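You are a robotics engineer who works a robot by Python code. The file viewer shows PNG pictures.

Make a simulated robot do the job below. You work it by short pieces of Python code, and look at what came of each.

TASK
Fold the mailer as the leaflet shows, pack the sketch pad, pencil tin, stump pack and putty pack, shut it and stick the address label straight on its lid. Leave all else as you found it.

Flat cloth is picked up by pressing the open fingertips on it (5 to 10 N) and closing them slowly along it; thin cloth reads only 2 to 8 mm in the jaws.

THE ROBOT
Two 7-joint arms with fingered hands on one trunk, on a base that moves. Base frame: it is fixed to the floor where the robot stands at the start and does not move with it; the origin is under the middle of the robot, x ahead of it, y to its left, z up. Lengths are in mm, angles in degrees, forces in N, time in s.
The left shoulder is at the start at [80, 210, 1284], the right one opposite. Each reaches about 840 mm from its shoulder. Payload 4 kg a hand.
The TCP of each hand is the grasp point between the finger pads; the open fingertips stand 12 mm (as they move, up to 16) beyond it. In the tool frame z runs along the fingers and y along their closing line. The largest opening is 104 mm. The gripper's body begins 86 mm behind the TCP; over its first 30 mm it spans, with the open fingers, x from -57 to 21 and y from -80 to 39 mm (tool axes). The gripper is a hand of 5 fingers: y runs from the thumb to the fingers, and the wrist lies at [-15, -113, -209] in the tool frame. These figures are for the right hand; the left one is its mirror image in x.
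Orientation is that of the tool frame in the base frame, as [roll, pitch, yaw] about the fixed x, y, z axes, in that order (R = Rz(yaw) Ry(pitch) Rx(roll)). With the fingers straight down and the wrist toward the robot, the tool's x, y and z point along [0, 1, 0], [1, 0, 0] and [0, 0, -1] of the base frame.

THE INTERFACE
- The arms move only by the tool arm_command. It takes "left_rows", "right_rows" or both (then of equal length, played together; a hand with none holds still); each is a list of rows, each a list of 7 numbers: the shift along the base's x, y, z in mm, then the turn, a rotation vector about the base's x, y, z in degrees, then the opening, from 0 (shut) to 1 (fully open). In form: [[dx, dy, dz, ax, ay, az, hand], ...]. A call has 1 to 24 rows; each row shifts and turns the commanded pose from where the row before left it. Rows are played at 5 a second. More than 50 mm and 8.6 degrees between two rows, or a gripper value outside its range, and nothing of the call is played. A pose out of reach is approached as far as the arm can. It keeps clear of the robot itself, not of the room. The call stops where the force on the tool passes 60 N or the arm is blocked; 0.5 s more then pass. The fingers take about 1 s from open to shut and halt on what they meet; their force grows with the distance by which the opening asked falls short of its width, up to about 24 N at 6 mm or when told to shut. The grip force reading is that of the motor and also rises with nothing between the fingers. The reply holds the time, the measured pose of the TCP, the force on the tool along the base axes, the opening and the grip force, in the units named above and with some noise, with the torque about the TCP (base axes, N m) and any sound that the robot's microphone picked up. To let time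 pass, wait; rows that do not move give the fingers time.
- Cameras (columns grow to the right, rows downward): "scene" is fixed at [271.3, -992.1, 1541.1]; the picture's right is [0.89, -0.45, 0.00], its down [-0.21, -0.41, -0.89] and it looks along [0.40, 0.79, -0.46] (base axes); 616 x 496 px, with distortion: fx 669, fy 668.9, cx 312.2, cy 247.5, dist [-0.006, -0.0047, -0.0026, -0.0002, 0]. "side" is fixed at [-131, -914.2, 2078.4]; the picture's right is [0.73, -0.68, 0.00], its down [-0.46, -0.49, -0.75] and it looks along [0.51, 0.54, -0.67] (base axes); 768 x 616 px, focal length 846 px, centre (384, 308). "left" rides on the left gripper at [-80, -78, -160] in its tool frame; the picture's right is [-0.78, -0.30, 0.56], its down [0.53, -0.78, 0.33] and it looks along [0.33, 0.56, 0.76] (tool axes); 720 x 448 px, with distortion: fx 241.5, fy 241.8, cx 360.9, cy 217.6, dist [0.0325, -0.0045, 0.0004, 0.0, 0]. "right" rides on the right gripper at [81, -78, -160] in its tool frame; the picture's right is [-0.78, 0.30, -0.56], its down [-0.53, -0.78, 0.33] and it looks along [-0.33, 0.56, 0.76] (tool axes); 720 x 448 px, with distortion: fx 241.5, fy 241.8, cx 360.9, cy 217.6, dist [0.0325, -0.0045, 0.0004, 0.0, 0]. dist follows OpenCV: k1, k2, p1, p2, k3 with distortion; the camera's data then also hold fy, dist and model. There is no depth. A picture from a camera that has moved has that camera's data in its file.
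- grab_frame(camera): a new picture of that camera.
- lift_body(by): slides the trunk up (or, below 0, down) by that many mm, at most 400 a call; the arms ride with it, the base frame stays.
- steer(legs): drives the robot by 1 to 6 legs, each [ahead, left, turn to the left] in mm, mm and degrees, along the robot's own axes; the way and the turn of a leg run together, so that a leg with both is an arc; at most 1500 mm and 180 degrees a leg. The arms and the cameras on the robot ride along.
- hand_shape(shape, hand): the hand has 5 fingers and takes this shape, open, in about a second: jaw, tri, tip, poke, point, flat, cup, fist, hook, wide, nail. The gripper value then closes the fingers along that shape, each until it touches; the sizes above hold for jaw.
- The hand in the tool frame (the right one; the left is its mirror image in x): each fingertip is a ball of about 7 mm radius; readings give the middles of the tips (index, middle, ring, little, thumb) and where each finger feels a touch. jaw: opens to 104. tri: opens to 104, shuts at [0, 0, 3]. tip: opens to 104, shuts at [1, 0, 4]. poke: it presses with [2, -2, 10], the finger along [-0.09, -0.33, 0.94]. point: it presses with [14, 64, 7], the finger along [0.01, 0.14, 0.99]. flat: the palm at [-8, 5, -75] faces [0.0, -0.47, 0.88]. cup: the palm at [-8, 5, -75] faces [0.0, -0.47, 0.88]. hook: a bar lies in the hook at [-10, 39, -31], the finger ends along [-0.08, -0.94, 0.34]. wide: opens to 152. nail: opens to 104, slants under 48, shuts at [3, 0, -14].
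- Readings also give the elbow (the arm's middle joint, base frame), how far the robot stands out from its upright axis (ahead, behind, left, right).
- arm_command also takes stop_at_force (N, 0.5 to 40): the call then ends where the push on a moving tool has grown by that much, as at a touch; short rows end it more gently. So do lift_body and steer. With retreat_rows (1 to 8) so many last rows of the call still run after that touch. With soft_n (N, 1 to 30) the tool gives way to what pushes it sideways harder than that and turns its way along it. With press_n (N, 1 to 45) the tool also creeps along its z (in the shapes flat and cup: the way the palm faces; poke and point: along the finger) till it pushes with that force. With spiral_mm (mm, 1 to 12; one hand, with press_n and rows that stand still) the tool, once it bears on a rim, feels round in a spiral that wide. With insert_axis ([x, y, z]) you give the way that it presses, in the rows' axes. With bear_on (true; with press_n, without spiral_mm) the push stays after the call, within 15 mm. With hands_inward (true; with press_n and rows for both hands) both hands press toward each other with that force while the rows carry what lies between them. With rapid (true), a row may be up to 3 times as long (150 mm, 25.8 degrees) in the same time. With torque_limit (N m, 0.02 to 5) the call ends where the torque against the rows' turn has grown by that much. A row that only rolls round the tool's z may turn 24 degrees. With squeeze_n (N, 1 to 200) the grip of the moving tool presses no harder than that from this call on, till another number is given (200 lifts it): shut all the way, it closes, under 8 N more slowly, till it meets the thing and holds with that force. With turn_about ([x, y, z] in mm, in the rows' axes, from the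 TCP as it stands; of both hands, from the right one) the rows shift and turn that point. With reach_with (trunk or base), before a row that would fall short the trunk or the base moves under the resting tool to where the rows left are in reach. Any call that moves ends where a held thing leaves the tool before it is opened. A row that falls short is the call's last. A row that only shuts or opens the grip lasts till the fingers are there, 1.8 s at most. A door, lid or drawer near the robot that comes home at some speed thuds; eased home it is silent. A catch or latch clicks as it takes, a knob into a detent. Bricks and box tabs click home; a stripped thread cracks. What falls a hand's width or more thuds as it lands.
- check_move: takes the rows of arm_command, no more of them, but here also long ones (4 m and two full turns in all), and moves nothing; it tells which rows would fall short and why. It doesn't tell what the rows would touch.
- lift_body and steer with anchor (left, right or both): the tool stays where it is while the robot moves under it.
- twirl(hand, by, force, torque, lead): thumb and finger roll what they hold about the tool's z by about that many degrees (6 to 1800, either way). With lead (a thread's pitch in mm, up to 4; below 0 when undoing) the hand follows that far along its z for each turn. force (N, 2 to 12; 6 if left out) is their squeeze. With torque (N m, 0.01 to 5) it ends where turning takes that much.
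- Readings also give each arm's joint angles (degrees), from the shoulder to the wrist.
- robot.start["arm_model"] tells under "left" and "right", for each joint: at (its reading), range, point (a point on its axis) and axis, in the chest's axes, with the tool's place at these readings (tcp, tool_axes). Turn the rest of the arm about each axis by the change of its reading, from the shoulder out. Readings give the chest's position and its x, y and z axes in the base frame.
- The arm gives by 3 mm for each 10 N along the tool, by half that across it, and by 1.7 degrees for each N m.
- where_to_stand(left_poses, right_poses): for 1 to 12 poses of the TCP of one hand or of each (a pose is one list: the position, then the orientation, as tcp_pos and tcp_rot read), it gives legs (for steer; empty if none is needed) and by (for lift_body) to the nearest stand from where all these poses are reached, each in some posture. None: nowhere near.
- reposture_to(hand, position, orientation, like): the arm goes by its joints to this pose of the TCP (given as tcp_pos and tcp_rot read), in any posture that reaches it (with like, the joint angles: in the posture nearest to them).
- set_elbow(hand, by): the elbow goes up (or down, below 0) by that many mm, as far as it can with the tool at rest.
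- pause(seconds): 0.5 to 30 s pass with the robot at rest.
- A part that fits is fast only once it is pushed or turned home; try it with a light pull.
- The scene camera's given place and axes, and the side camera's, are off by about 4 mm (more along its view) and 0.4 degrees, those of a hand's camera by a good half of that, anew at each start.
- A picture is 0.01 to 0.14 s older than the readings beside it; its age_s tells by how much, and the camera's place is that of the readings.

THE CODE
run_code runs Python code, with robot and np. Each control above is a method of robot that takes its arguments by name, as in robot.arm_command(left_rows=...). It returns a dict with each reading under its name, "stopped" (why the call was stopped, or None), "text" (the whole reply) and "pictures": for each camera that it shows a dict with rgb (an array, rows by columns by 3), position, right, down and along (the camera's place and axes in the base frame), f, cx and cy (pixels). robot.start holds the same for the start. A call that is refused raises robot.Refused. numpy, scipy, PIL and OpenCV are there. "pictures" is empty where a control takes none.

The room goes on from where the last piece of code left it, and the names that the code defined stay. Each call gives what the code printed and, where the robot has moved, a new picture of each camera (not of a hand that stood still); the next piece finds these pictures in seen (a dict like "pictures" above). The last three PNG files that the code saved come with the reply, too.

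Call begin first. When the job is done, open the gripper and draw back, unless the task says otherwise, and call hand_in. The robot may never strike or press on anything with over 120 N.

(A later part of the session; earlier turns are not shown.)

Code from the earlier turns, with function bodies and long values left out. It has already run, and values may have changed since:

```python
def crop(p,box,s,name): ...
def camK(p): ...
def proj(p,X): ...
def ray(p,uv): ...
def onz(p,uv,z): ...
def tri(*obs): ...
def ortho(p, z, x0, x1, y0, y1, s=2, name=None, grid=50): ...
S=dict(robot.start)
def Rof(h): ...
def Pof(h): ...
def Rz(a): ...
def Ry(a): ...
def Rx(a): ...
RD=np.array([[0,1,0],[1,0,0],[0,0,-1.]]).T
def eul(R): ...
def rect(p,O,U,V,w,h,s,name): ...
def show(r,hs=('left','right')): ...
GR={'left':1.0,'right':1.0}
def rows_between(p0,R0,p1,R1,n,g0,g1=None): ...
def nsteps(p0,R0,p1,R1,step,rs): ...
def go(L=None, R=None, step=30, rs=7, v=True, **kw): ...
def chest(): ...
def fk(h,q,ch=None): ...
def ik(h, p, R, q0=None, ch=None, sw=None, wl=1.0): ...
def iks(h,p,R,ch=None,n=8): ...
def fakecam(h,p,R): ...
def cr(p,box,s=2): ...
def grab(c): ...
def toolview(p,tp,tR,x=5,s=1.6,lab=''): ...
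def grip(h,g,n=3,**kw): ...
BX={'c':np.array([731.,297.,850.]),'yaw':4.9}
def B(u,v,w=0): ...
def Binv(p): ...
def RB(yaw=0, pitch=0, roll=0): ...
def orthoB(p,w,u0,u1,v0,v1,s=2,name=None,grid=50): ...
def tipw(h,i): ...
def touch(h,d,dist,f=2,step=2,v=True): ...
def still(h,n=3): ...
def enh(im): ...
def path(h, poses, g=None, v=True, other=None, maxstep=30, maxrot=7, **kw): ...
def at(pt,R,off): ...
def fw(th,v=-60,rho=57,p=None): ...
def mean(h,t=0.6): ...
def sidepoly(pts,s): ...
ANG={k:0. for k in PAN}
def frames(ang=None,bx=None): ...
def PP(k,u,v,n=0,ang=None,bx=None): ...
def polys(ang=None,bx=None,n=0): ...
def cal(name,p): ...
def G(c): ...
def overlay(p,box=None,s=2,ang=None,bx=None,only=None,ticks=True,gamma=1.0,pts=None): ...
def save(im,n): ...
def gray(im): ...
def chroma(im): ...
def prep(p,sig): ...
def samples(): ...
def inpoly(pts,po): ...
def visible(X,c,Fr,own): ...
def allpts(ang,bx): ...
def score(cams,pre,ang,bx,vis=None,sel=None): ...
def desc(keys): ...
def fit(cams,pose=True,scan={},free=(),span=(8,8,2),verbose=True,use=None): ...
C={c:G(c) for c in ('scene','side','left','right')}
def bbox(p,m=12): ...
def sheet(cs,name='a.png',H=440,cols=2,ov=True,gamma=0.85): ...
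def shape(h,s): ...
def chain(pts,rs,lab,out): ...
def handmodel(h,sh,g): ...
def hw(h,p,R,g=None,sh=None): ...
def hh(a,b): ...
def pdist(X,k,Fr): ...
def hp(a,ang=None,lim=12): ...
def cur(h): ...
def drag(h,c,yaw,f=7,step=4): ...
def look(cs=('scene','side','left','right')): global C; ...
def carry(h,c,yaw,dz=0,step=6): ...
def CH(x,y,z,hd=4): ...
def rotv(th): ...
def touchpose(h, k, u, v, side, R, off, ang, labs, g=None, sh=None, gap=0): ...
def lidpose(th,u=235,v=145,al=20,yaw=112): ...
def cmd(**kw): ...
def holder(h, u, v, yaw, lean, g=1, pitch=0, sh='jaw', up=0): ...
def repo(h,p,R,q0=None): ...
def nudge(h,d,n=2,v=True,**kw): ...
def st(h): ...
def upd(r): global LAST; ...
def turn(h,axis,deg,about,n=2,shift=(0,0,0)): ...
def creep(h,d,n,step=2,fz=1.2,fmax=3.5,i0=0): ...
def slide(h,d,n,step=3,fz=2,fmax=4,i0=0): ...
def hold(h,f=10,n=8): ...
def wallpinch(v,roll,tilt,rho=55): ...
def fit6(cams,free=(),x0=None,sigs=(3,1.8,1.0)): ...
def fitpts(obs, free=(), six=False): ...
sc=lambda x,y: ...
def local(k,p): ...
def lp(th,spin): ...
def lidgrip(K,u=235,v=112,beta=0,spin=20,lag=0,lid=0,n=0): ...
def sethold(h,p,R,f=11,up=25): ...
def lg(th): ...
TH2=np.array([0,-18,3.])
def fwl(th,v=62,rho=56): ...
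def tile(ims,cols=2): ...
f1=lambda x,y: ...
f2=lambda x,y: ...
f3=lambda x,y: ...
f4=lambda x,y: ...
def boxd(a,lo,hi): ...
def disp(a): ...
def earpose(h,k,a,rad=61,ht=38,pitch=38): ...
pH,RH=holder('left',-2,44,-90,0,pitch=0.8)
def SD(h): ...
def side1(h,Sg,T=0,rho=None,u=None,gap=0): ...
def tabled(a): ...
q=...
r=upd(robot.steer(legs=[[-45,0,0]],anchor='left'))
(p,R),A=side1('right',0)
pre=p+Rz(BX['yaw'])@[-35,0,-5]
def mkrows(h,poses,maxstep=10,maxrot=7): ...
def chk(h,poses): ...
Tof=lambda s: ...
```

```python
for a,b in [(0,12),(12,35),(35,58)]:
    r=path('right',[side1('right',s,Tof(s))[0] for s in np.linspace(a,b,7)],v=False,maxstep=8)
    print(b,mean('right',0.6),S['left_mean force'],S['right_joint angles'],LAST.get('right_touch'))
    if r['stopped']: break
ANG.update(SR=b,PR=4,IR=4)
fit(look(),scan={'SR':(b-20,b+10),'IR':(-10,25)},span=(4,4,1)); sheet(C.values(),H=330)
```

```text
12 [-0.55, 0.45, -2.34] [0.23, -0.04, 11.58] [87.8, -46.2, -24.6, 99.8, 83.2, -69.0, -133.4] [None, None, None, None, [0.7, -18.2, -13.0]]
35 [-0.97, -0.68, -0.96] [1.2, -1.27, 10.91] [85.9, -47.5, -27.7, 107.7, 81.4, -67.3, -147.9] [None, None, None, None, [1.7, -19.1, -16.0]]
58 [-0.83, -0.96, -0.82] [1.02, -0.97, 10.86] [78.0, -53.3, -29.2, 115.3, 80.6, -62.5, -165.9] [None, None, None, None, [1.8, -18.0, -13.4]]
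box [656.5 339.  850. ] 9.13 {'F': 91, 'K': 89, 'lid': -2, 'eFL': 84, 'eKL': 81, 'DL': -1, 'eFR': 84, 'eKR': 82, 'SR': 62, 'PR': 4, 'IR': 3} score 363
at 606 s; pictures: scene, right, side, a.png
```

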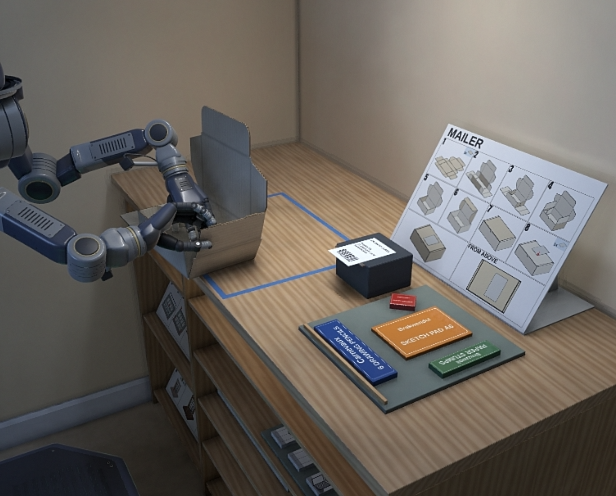

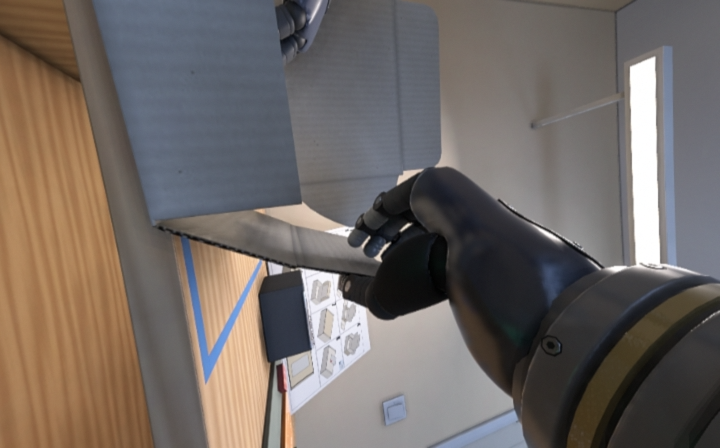

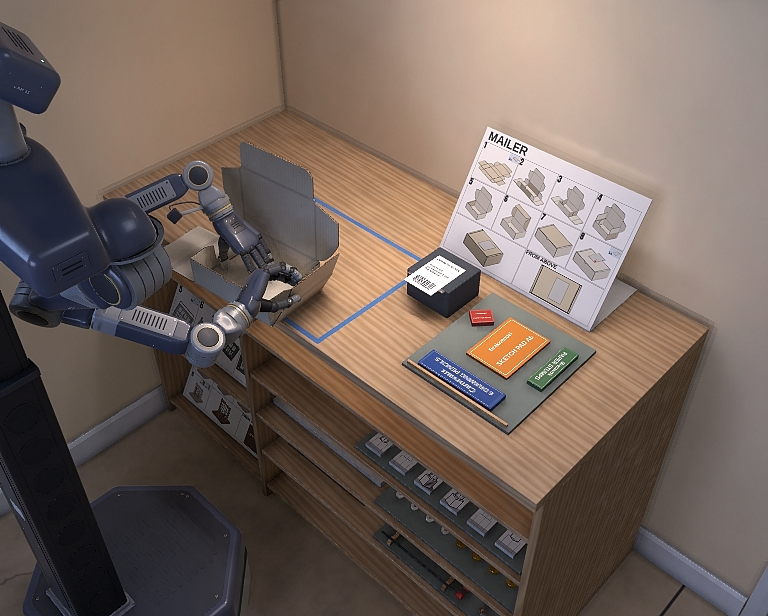

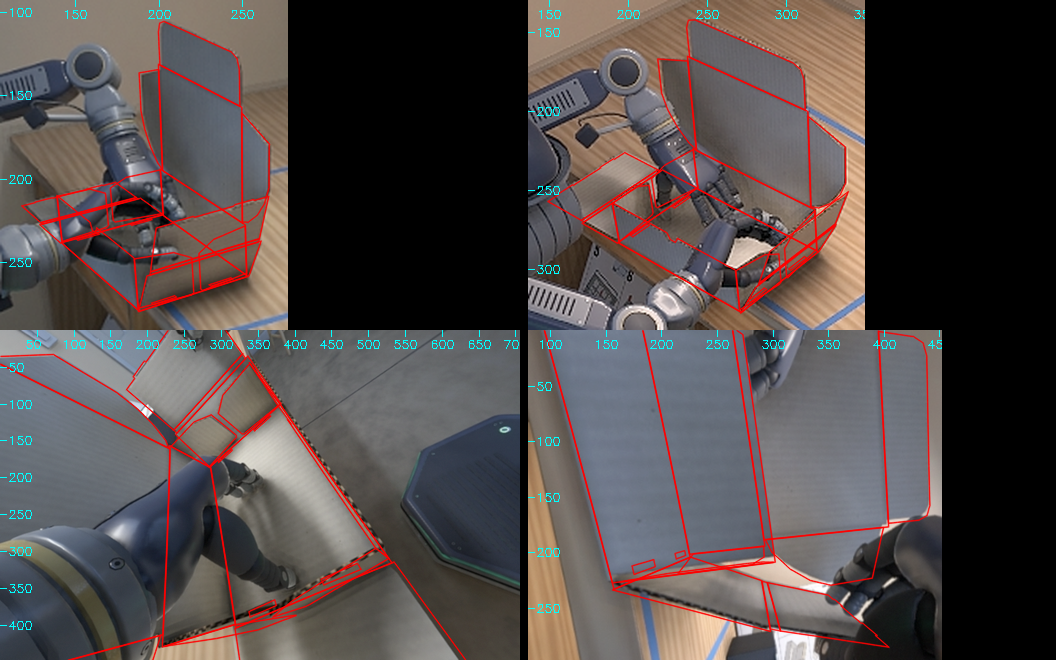

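```python
r=path('right',[side1('right',s,0,rho=np.interp(s,[38,55],[112,118]))[0] for s in np.linspace(56,38,4)],v=False,maxstep=10)
go(R=(Pof('right')+Rz(BX['yaw'])@[-50,0,0],None),step=12,v=False)
go(R=(B(-130,-230,160),RB(20,25),0.6),v=False); print(S['right_joint angles'])
ANG.update(SR=43,PR=0,IR=0)
fit(look(),scan={'SR':(25,60),'IR':(-10,20)},span=(4,4,1))
def ftip(g): return np.array([-11,np.interp(g,[0,.15,.4,1],[5,15,29,59]),4.])
def side2(h,Sg,T,r=None,g=None,pitch=None,u=8,gap=0):
    n,s=SD(h); A={'S'+n:Sg,'P'+n:min(T/2,90),'I'+n:T-min(T/2,90),'eF'+n:max(ANG['eF'+n],min(Sg,89)),'eK'+n:max(ANG['eK'+n],min(Sg,89))}
    tot=Sg+T
    if pitch is None: pitch=np.interp(tot,[40,90,130,180,225,270],[55,40,25,5,-3,-3])
    if r is None: r=np.interp(tot,[40,90,130,180,270],[56,55,52,48,50])
    if g is None:
        tv=abs(Binv(PP('I'+n,u,s*(200.5+r),-8,{**ANG,**A}))[1])
        g=0.5 if T<70 else float(np.clip(((130.5-tv)/2-7)/52,0,1)); g=max(g,0.5) if T<110 else g
    R=RB(-s*90,pitch)
    p,R=touchpose(h,'I'+n,u,s*(200.5+r),-1,R,ftip(g)*[-s,1,1],A,['index','middle','ring'],g,'jaw',gap=gap)
    return (p,R,g),A
q=[45,30,-60,80,90,-80,-90]
for Sg,T in [(43,0),(65,8),(88,15),(90,40),(90,70),(90,90),(90,110),(90,135),(90,160),(90,172),(90,180)]:
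    (p,R,g),A=side2('right',Sg,T); b=hw('right',p,R,g,'jaw'); o=ik('right',p,R,q); q=o[0]
    print(Sg,T,round(g,2),Binv(p+R@ftip(g)),o[1:3],hp(b,A,7),hh(b,cur('left')),disp(b))
```

```text
[76.3, -7.2, -28.2, 134.2, 55.6, -97.8, -50.8]
box [657.5 342.  850. ] 8.63 {'F': 91, 'K': 89, 'lid': -2, 'eFL': 84, 'eKL': 81, 'DL': -1, 'eFR': 84, 'eKR': 82, 'SR': 46, 'IR': -12} score 577
43 0 0.5 [   8.  -231.2   81.6] (9.0, 0.0) IR/middle:0 IR/ring:1 IR/index:2 IR/little:6 (202.6, 'middle', 'middle') (83, 'palm')
65 8 0.5 [   8.  -179.7  123.7] (0.0, 15.8) IR/index:0 IR/middle:0 IR/ring:2 (163.5, 'middle', 'ring') (108, 'wrist')
88 15 0.5 [   8.  -117.7  135.3] (0.0, 24.8) IR/index:0 IR/middle:0 IR/ring:2 (115.2, 'middle', 'middle') (145, 'palm')
90 40 0.5 [  8.  -90.8 125.3] (0.0, 26.3) IR/index:0 IR/middle:0 IR/ring:3 (87.1, 'middle', 'middle') (163, 'palm')
90 70 0.5 [  8.  -73.2 104.4] (0.0, 27.3) IR/index:0 IR/middle:0 IR/ring:4 (61.1, 'middle', 'middle') (181, 'palm')
90 90 0.5 [  8.  -68.3  87.2] (0.0, 27.8) IR/index:0 IR/middle:0 IR/ring:4 (47.9, 'middle', 'middle') (189, 'palm')
90 110 0.47 [  8.  -67.3  69.4] (0.0, 28.2) IR/index:0 IR/middle:0 IR/ring:4 SR/thumb:4 PR/thumb:6 (36.8, 'middle', 'middle') (187, 'palm')
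90 135 0.4 [  8.  -74.7  48.3] (0.0, 28.5) IR/index:0 IR/middle:0 IR/ring:3 SR/thumb:4 eFR/thumb:6 (31.4, 'middle', 'middle') (183, 'palm')
90 160 0.25 [  8.  -90.1  32.2] (0.0, 28.7) IR/index:0 IR/middle:0 IR/ring:2 SR/thumb:4 eFR/thumb:5 (34.7, 'ring', 'ring') (171, 'palm')
90 172 0.16 [  8.  -99.7  27.2] (0.0, 28.7) IR/index:0 IR/middle:0 IR/ring:1 SR/thumb:3 IR/little:4 eFR/thumb:5 (40.0, 'ring', 'ring') (166, 'palm')
90 180 0.1 [   8. -107.   25.] (0.0, 28.6) IR/index:0 IR/middle:0 IR/ring:0 IR/little:1 SR/thumb:2 eFR/thumb:3 eFR/index:4 eKR/middle:4 eKR/ring:4 (46.1, 'ring', 'ring') (163, 'palm')
at 614 s; pictures: scene, right, side
```

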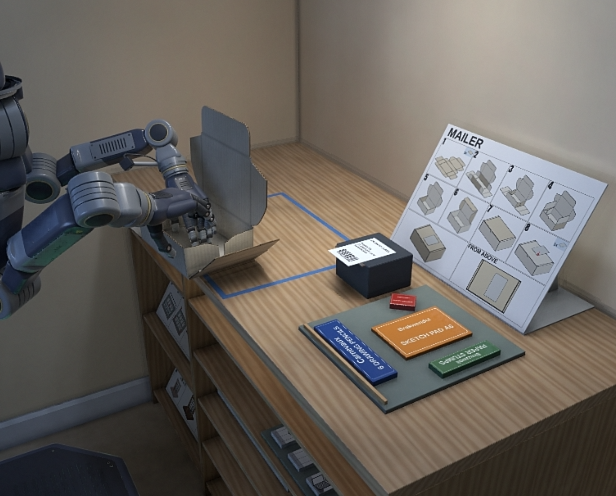

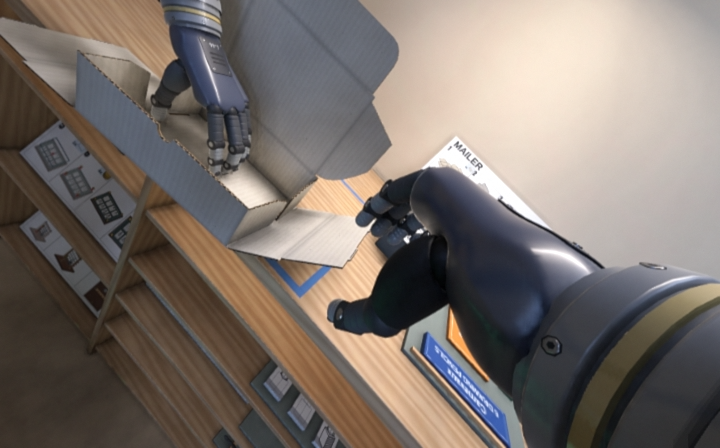

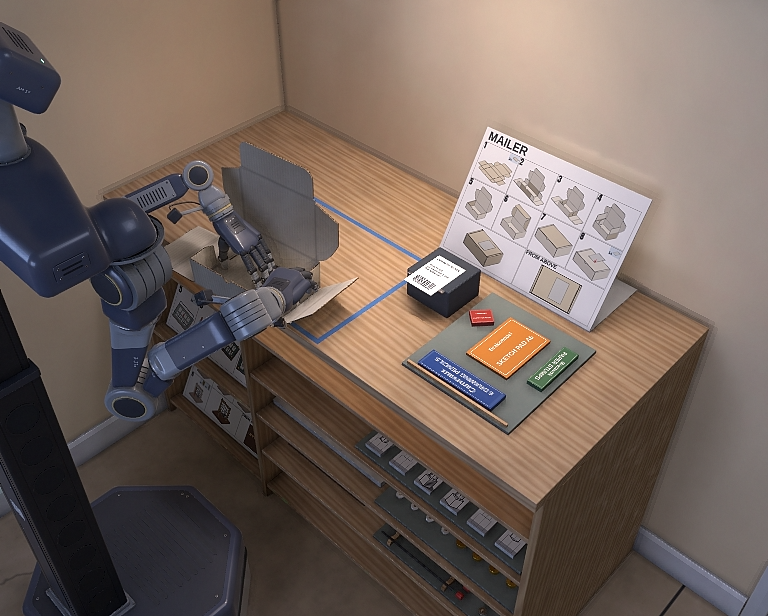

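```python
ANG.update(SR=40,IR=0)
fit(look(),scan={'SR':(25,60)},span=None)
go(R=(B(-130,-290,170),RB(35,25),0.5),v=False)
r=upd(robot.steer(legs=[[65,0,0]],anchor='left')); print(r['robot x, y, heading']); hold('left',11,6)
fit(look(),free=['SR','K'],span=(4,4,1))
S0=ANG['SR']; (p,R,g),A=side2('right',S0,0,gap=4); print(ik('right',p,R,[45,30,-60,60,110,-90,-110]))
pre=p+Rz(BX['yaw'])@[0,-40,8]; b=hw('right',pre,R,g); print(hp(b),disp(b),(b[0][:,2]-b[1]).min())
print(ik('right',pre,R,[45,30,-60,60,110,-90,-110]))
sheet(C.values(),H=330)
```

```text
box [656.5 341.  850. ] 8.47 {'F': 91, 'K': 89, 'lid': -2, 'eFL': 84, 'eKL': 81, 'DL': -1, 'eFR': 84, 'eKR': 82, 'SR': 40} score 537
[253.0, 314.9, 2.6]
left [648.3 385.7 863.1] [178.6, -0.1, 8.0] F [-0.17, 1.04, 11.16] touch [None, [9.2, 62.3, 11.3], None, None, [-4.0, -62.2, 8.2]] tips [-6.1, 58.1, 2.4] [-0.4, -56.1, 1.1] q [31.8, 17.0, -46.7, 96.9, 47.8, -90.7, -61.1]
box [656.5 344.  850. ] 8.47 {'F': 91, 'K': 87, 'lid': -2, 'eFL': 84, 'eKL': 81, 'DL': -1, 'eFR': 84, 'eKR': 82, 'SR': 40} score 429
(array([  52.7,   50.8,  -77.3,   28.8,  137.9, -113.9, -119.9]), 0.0, 1.1, array([ 476.,  -81., 1055.]))
 (84, 'palm') 867.6838714742962
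(array([  52.5,   60.1, -105.3,   23.2,  164. , -115. , -126.9]), 6.6, 0.0, array([ 498., -106., 1103.]))
at 623 s; pictures: scene, right, side, a.png
```

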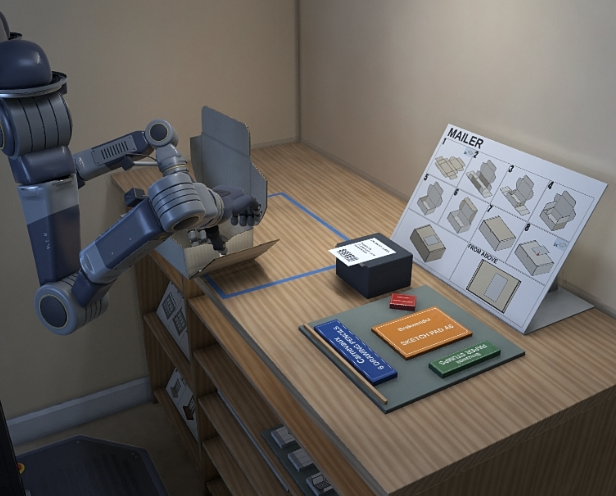

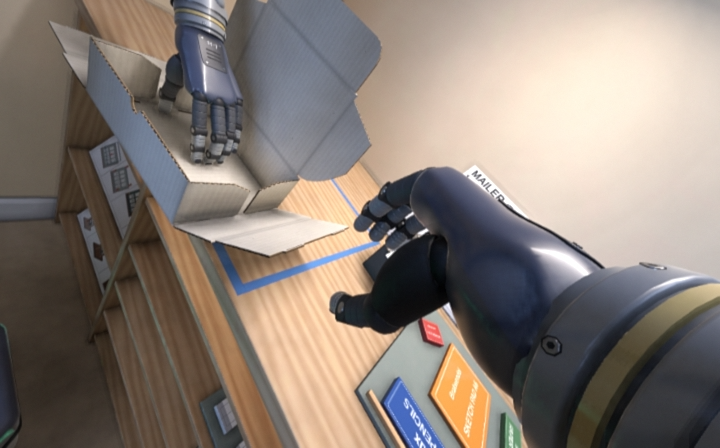

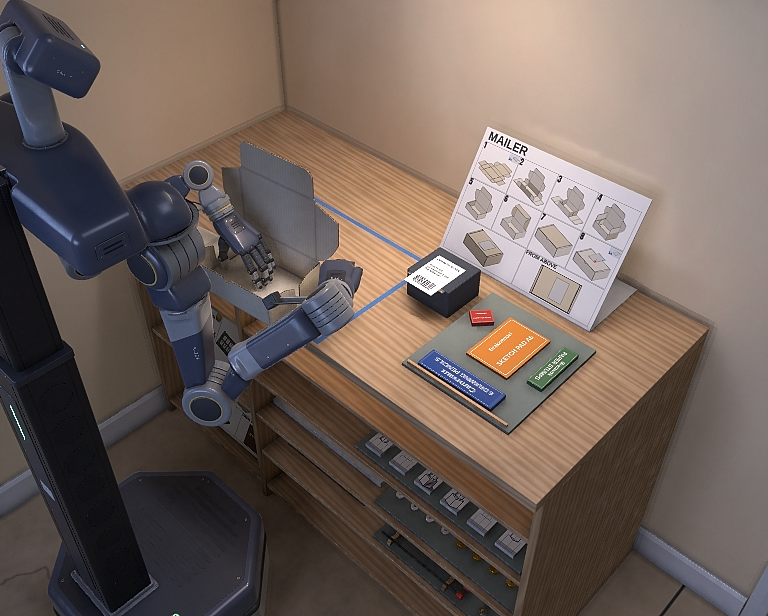

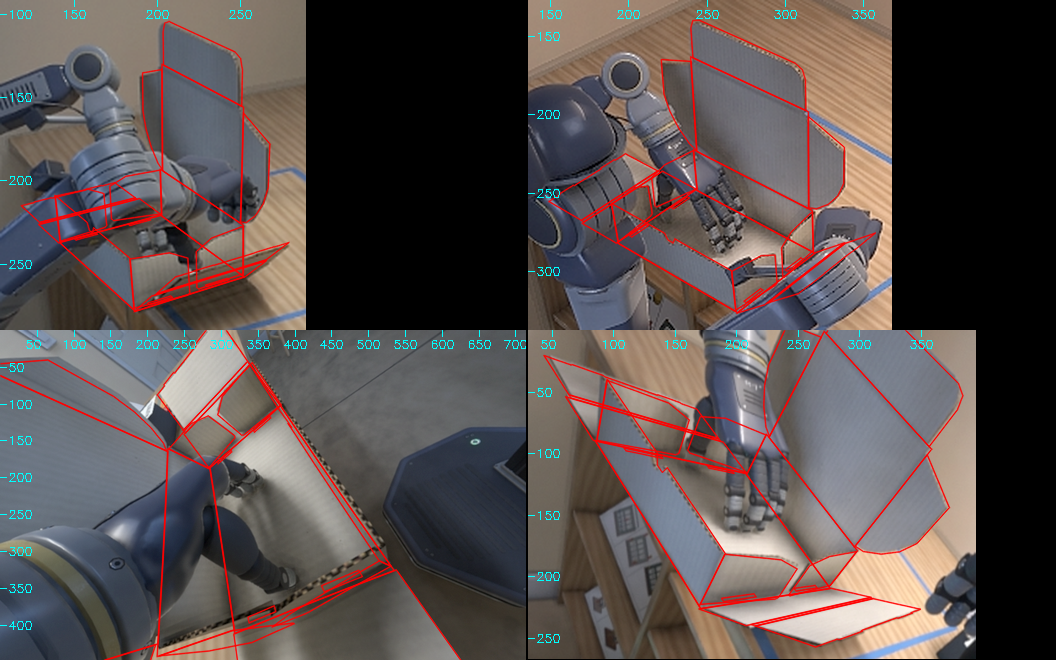

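```python
BX['c'][1]=342
def side2(h,Sg,T,r=None,g=None,pitch=None,u=8,gap=0,tv0=130.5):
    n,s=SD(h); A={'S'+n:Sg,'P'+n:min(T/2,90),'I'+n:T-min(T/2,90),'eF'+n:max(ANG['eF'+n],min(Sg,89)),'eK'+n:max(ANG['eK'+n],min(Sg,89))}
    tot=Sg+T
    if pitch is None: pitch=np.interp(tot,[40,90,130,180,225,270],[48,32,20,5,-3,-3])
    yaw=np.interp(tot,[40,90,130,165],[55,68,82,90])
    if r is None: r=np.interp(tot,[40,90,130,180,270],[54,55,52,48,50])
    if g is None:
        tv=abs(Binv(PP('I'+n,u,s*(200.5+r),-8,{**ANG,**A}))[1])
        g=0.5 if T<70 else float(np.clip(((tv0-tv)/2-7)/52,0,1)); g=max(g,0.5) if T<110 else g
    R=RB(-s*yaw,pitch)
    p,R=touchpose(h,'I'+n,u,s*(200.5+r),-1,R,ftip(g)*[-s,1,1],A,['index','middle','ring'],g,'jaw',gap=gap)
    return (p,R,g),A
(p,R,g),A=side2('right',S0,0,gap=5); pre=p+Rz(BX['yaw'])@[0,-32,5]; b=hw('right',pre,R,g); print(hp(b),disp(b),(b[0][:,2]-b[1]).min(),ik('right',pre,R,[45,30,-60,60,110,-90,-110]))
go(R=(pre+Rz(BX['yaw'])@[0,-10,70],R,g),v=False); print(hp(cur('right'),lim=30)); go(R=(pre,R),step=15,v=False); go(R=(p,R),step=8,v=False); print(S['right_joint angles'])
seq=[(s,np.interp(s,[S0,60,88],[0,7,16])) for s in np.linspace(S0,88,10)]
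r=path('right',[side2('right',*a)[0] for a in seq],v=False,maxstep=10); print(mean('right'),S['left_mean force'],S['right_joint angles'],LAST.get('right_touch'))
ANG.update(side2('right',88,16)[1])
fit(look(),scan={'SR':(70,100),'IR':(-5,30)},span=(4,4,1)); sheet(C.values(),H=330)
```

```text
table/thumb:10 (113, 'little') 860.2485202996126 (array([ 85.4,  22.1, -52.1,  69.1, 101.4, -97.6, -97.3]), 0.0, 17.4, array([340.,   5., 965.]))

[67.7, 12.2, -26.0, 74.4, 89.1, -102.8, -95.9]
[0.58, -0.79, 0.34] [0.96, 0.75, 12.3] [54.6, 20.1, -38.8, 100.1, 80.4, -100.6, -66.5] [[10.4, 34.1, 11.8], None, None, None, None]
box [652. 345. 850.] 8.63 {'F': 91, 'K': 87, 'lid': -2, 'eFL': 84, 'eKL': 81, 'DL': -1, 'eFR': 88, 'eKR': 88, 'SR': 88, 'PR': 8, 'IR': 6} score 287
at 637 s; pictures: scene, right, side, a.png
```

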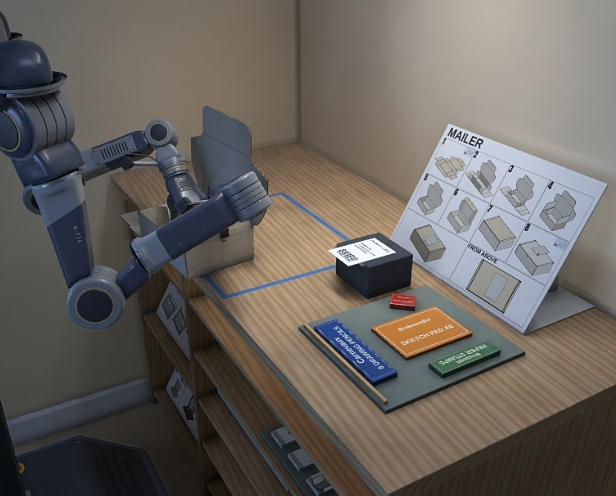

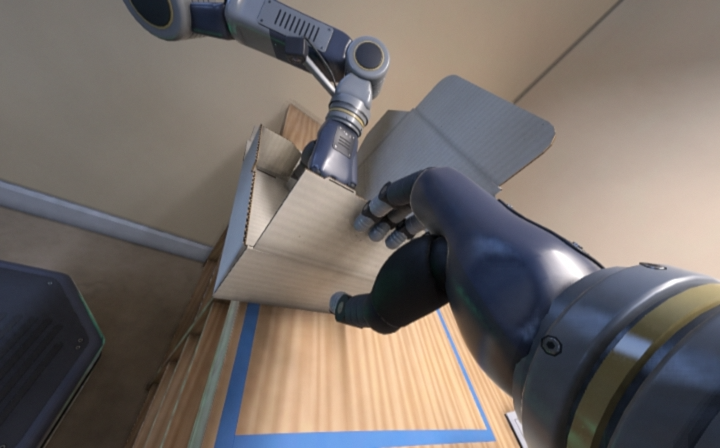

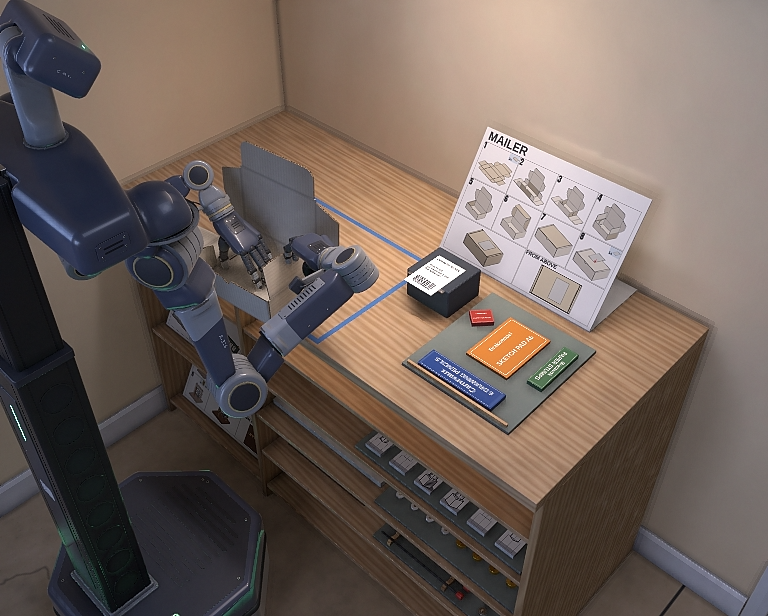

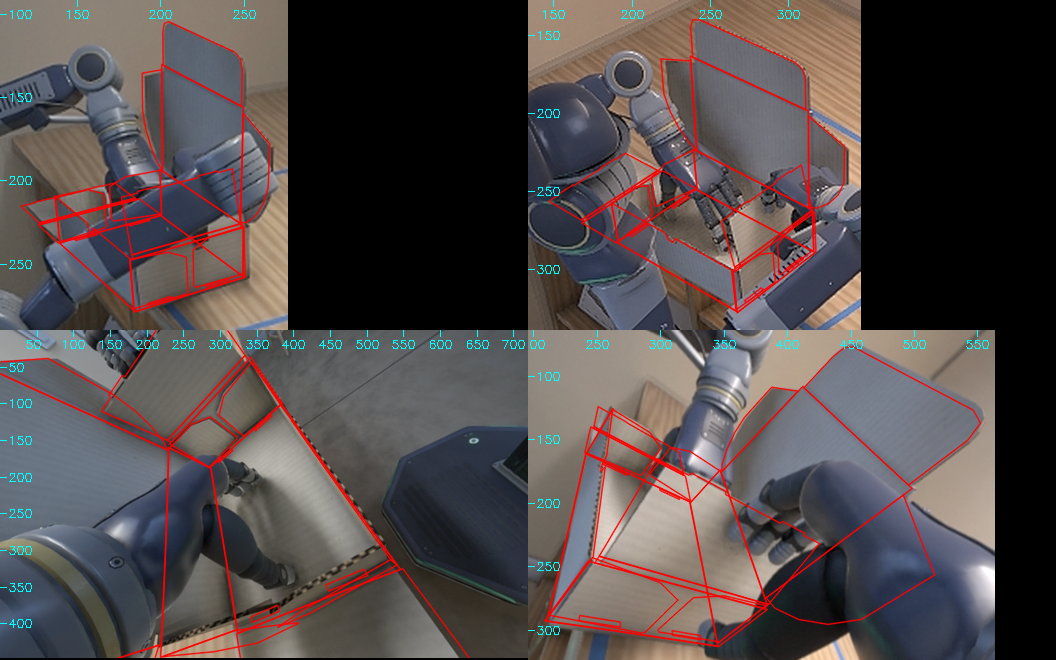

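```python
BX['c']=np.array([655.5,341,850]); BX['yaw']=8.3; ANG.update(K=89,F=90)
save(overlay(C['left'],(120,0,560,448),2.6,gamma=0.6),'a.png')
save(overlay(C['right'],(190,100,420,330),4,gamma=0.8),'b.png')
```

```text
at 637 s; pictures: a.png, b.png
```

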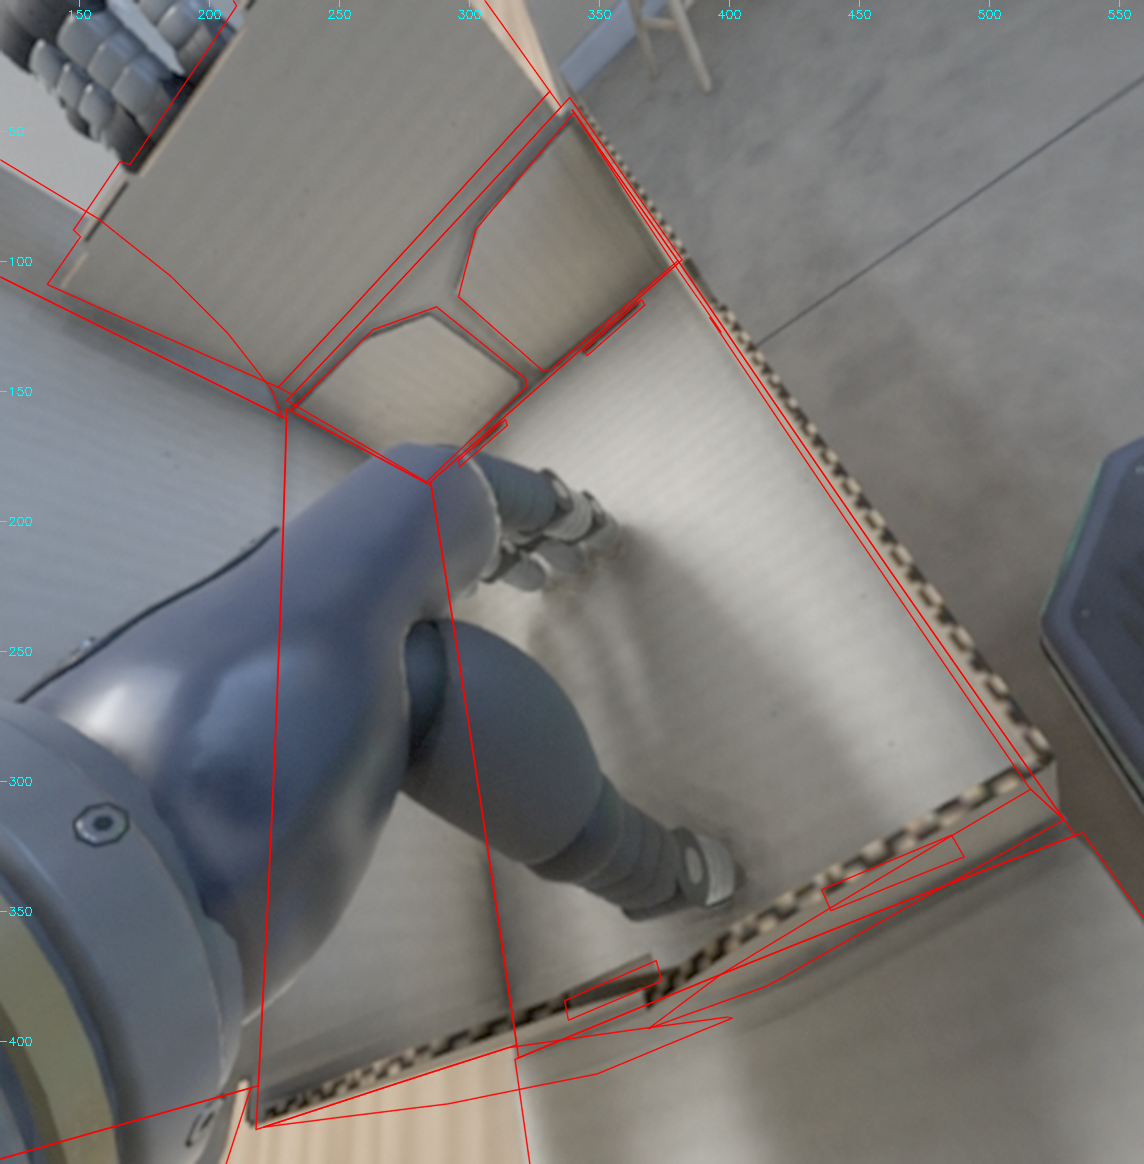

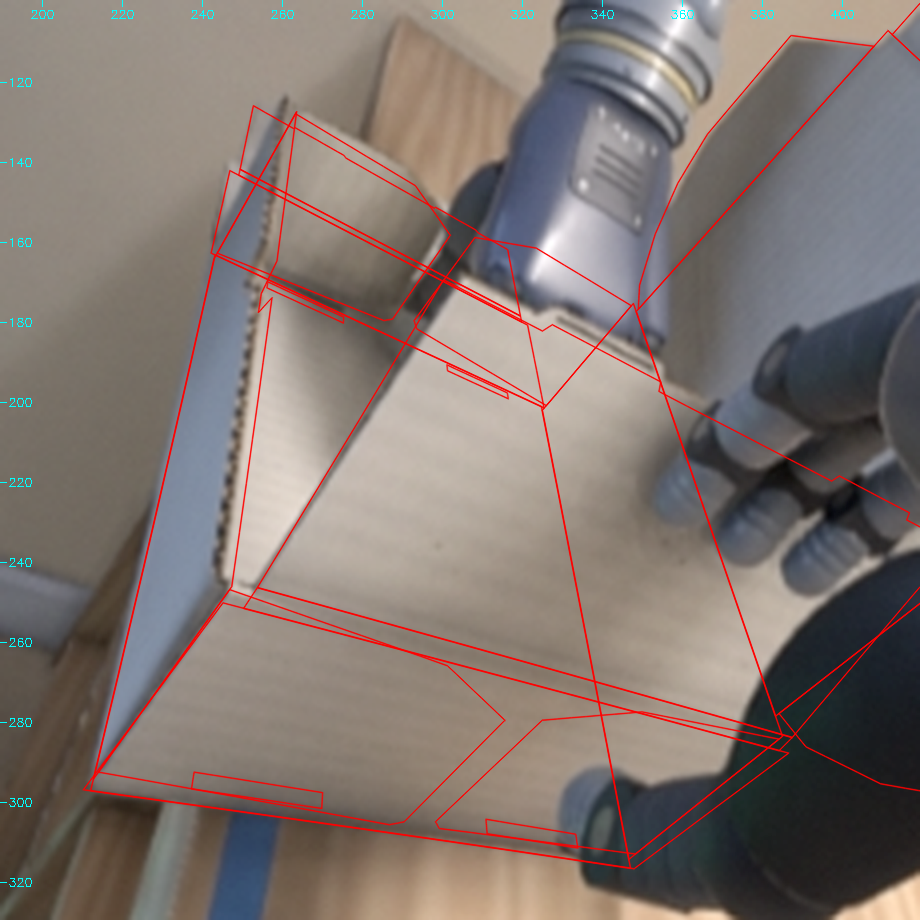

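```python
ANG.update(F=89,eKL=88,eFL=86)
for a,b in [(18,50),(50,90)]:
    r=path('right',[side2('right',90,T)[0] for T in np.linspace(a,b,8)],v=False,maxstep=10); print(b,mean('right'),S['left_mean force'],S['right_joint angles'],LAST.get('right_touch'))
    if r['stopped']: break
ANG.update(side2('right',90,b)[1]); look()
save(tile([overlay(C['left'],(130,0,430,260),2.4,gamma=0.6),overlay(C['right'],(170,90,470,350),2.4,gamma=0.8)]),'a.png')
```

```text
50 [0.12, -2.09, 0.58] [1.01, 1.21, 11.92] [44.8, 28.9, -43.9, 97.3, 77.5, -101.0, -64.6] [[9.8, 36.5, 12.7], None, None, None, None]
90 [-0.02, -0.06, 2.1] [-0.42, 0.69, 11.5] [38.5, 34.1, -50.5, 95.0, 70.2, -99.7, -62.8] [None, [-8.9, 31.5, 11.1], None, None, None]
at 648 s; pictures: scene, right, side, a.png
```

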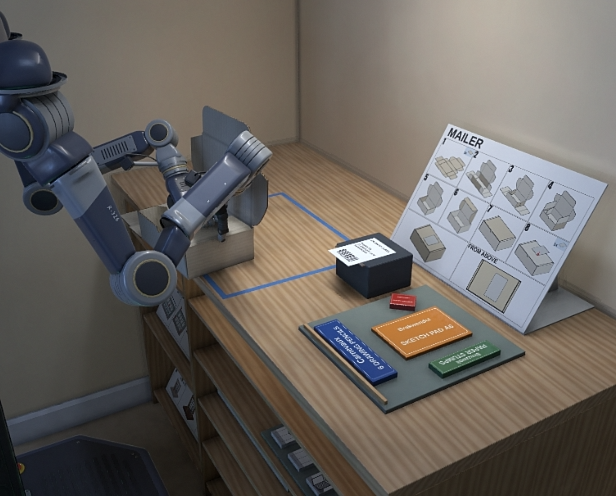

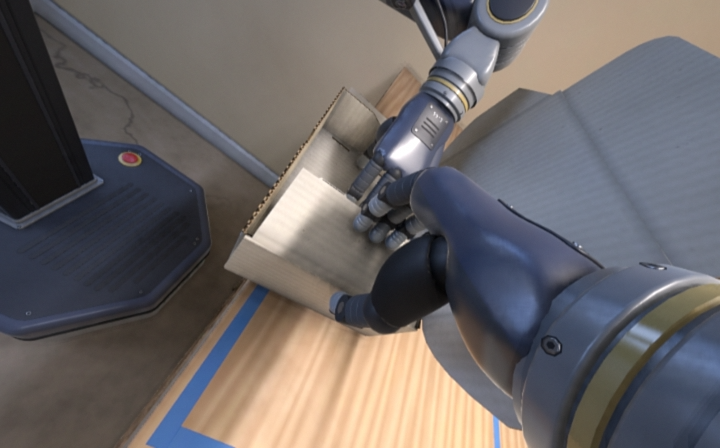

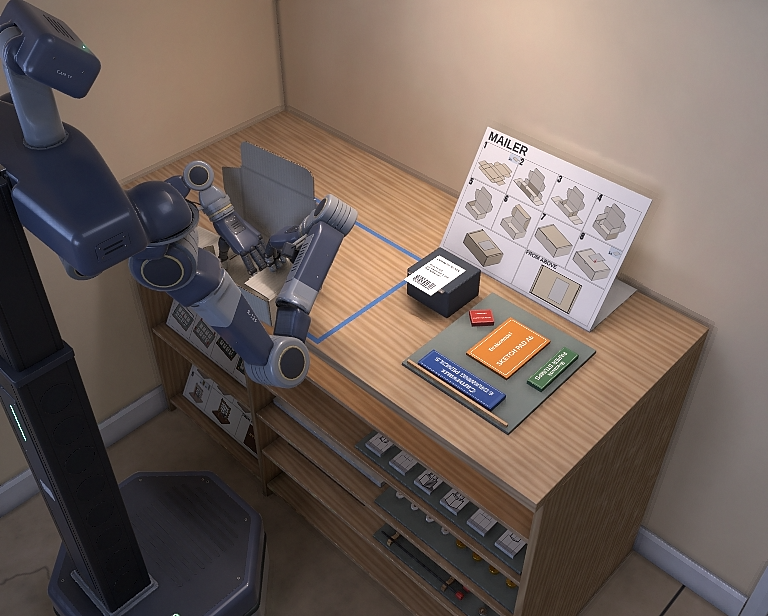

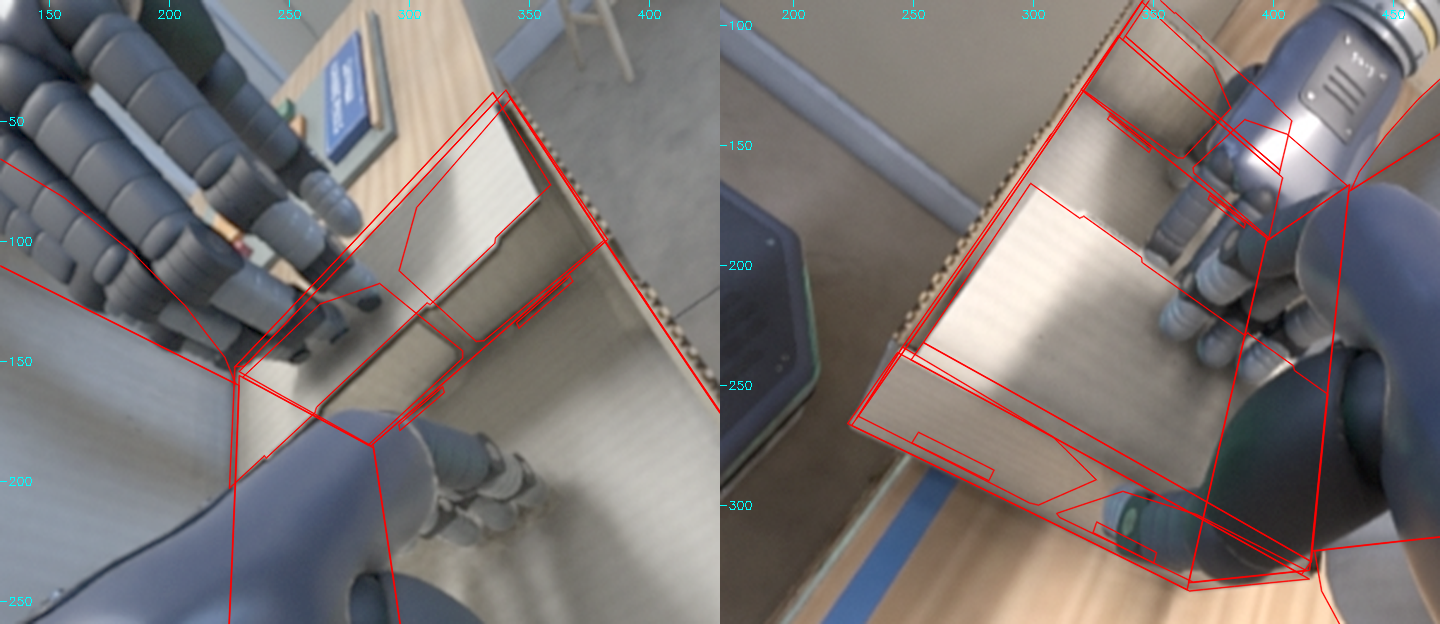

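```python
def roll(h,Ts,**kw):
    ps=[]; gl=GR[h]
    for T in Ts:
        (p,R,g),A=side2(h,90,T,**kw)
        if abs(g-gl)<0.032: (p,R,g),A=side2(h,90,T,g=gl,**kw)
        ps.append((p,R,g)); gl=g
    r=path(h,ps,v=False,maxstep=5); o='left' if h=='right' else 'right'
    print(Ts[-1],round(gl,2),mean(h),S[o+'_mean force'],LAST.get(h+'_touch'),S[h+'_gripper_width'],S[h+'_gripper_force']); ANG.update(A); return r
r=roll('right',[98,106,114,124,135])
if not r['stopped'] and np.linalg.norm(S['right_mean force'])<8: r=roll('right',[143,151,159])
look()
save(tile([overlay(C['left'],(130,0,430,260),2.4,gamma=0.6),overlay(C['right'],(170,90,470,350),2.4,gamma=0.8)]),'a.png')
```

```text
135 0.4 [-0.04, 1.09, 2.36] [-0.35, -0.39, 10.36] [None, [-15.3, 27.5, 12.1], None, None, None] 42.0 0.1
159 0.26 [-0.06, -2.6, 2.83] [-0.12, 0.45, 10.53] [[6.2, 14.1, 5.5], [-11.9, 13.5, 6.4], None, None, [-0.2, -10.8, 2.4]] 24.4 4.2
at 656 s; pictures: scene, right, side, a.png
```

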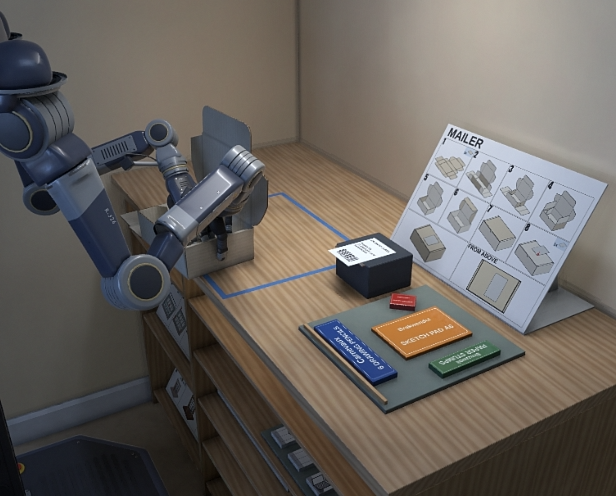

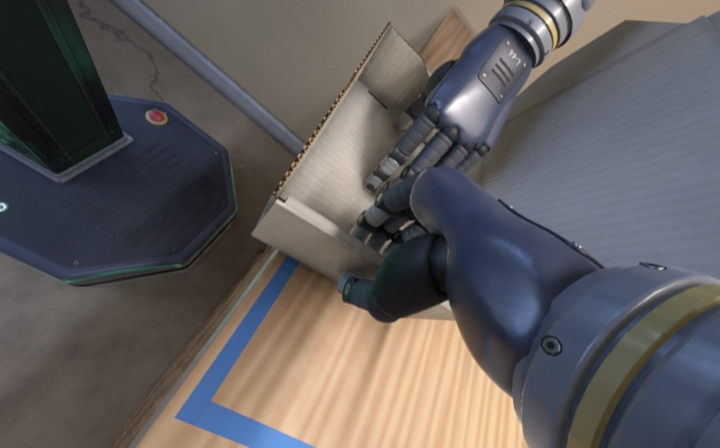

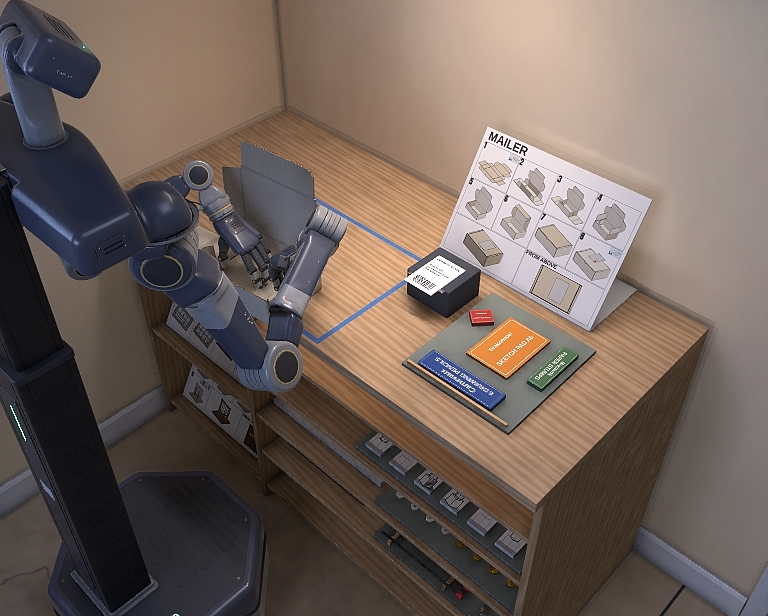

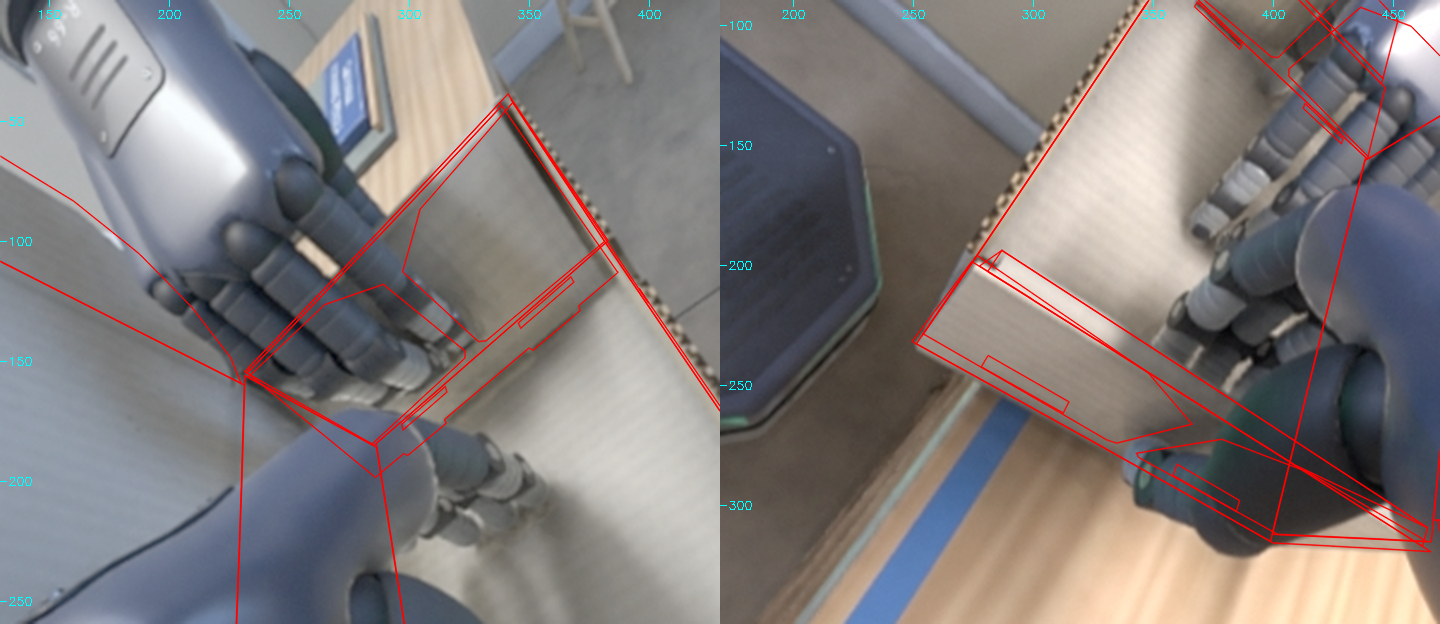

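```python
r=roll('right',[165,171],tv0=131.5)
r=roll('right',[176,180],tv0=131.5)
r=grip('right',0,5,squeeze_n=14); show(r,('right',)); print(S['right_fingertips'])
look()
save(tile([overlay(C['left'],(200,0,430,230),3,gamma=0.6,only=[]),overlay(C['right'],(220,130,450,350),3,gamma=0.8,only=[])]),'a.png')
```

```text
171 0.18 [-1.99, 0.25, 9.85] [0.46, -0.04, 10.83] [[5.9, 13.9, 4.6], [-10.9, 13.8, 4.6], [-27.2, 11.8, 2.2], None, [0.0, -9.5, 2.2]] 21.6 14.8
180 0.11 [-1.55, 6.14, 20.92] [1.64, -2.55, 11.7] [[6.4, 15.1, 4.8], [-12.8, 16.0, 8.1], [-27.5, 13.9, 0.6], None, [-0.2, -8.5, 0.8]] 21.3 24.3
R p=[669.7, 227.1, 884.2] rot=[-177.9, 0.0, -171.4] F=[-2.4, 5.8, 19.9] w=23.2 g=14.0
t=663.5 stopped=None left_mean force: [2.25, -2.42, 10.61] | left_still pressing with: 11 | left_touch: [-, [9.3, 61.9, 10.0], -, -, [-4.7, -61.3, 8.2]] | right_mean force: [-1.93, 5.97, 20.42] | right_touch: [[5.5, 14.6, 4.5], [-12.0, 16.5, 6.7], [-27.1, 14.2, 2.5], -, [-0.2, -7.9, 1.0]] | right joints allow a turn about the tool's z of: [140.0, -140.0]
[[6.3, 19.2, 3.2], [-11.1, 19.6, 2.8], [-27.6, 19.2, -0.2], [-41.6, 16.1, -12.0], [0.0, -14.1, 1.8]]
at 664 s; pictures: scene, right, side, a.png
```

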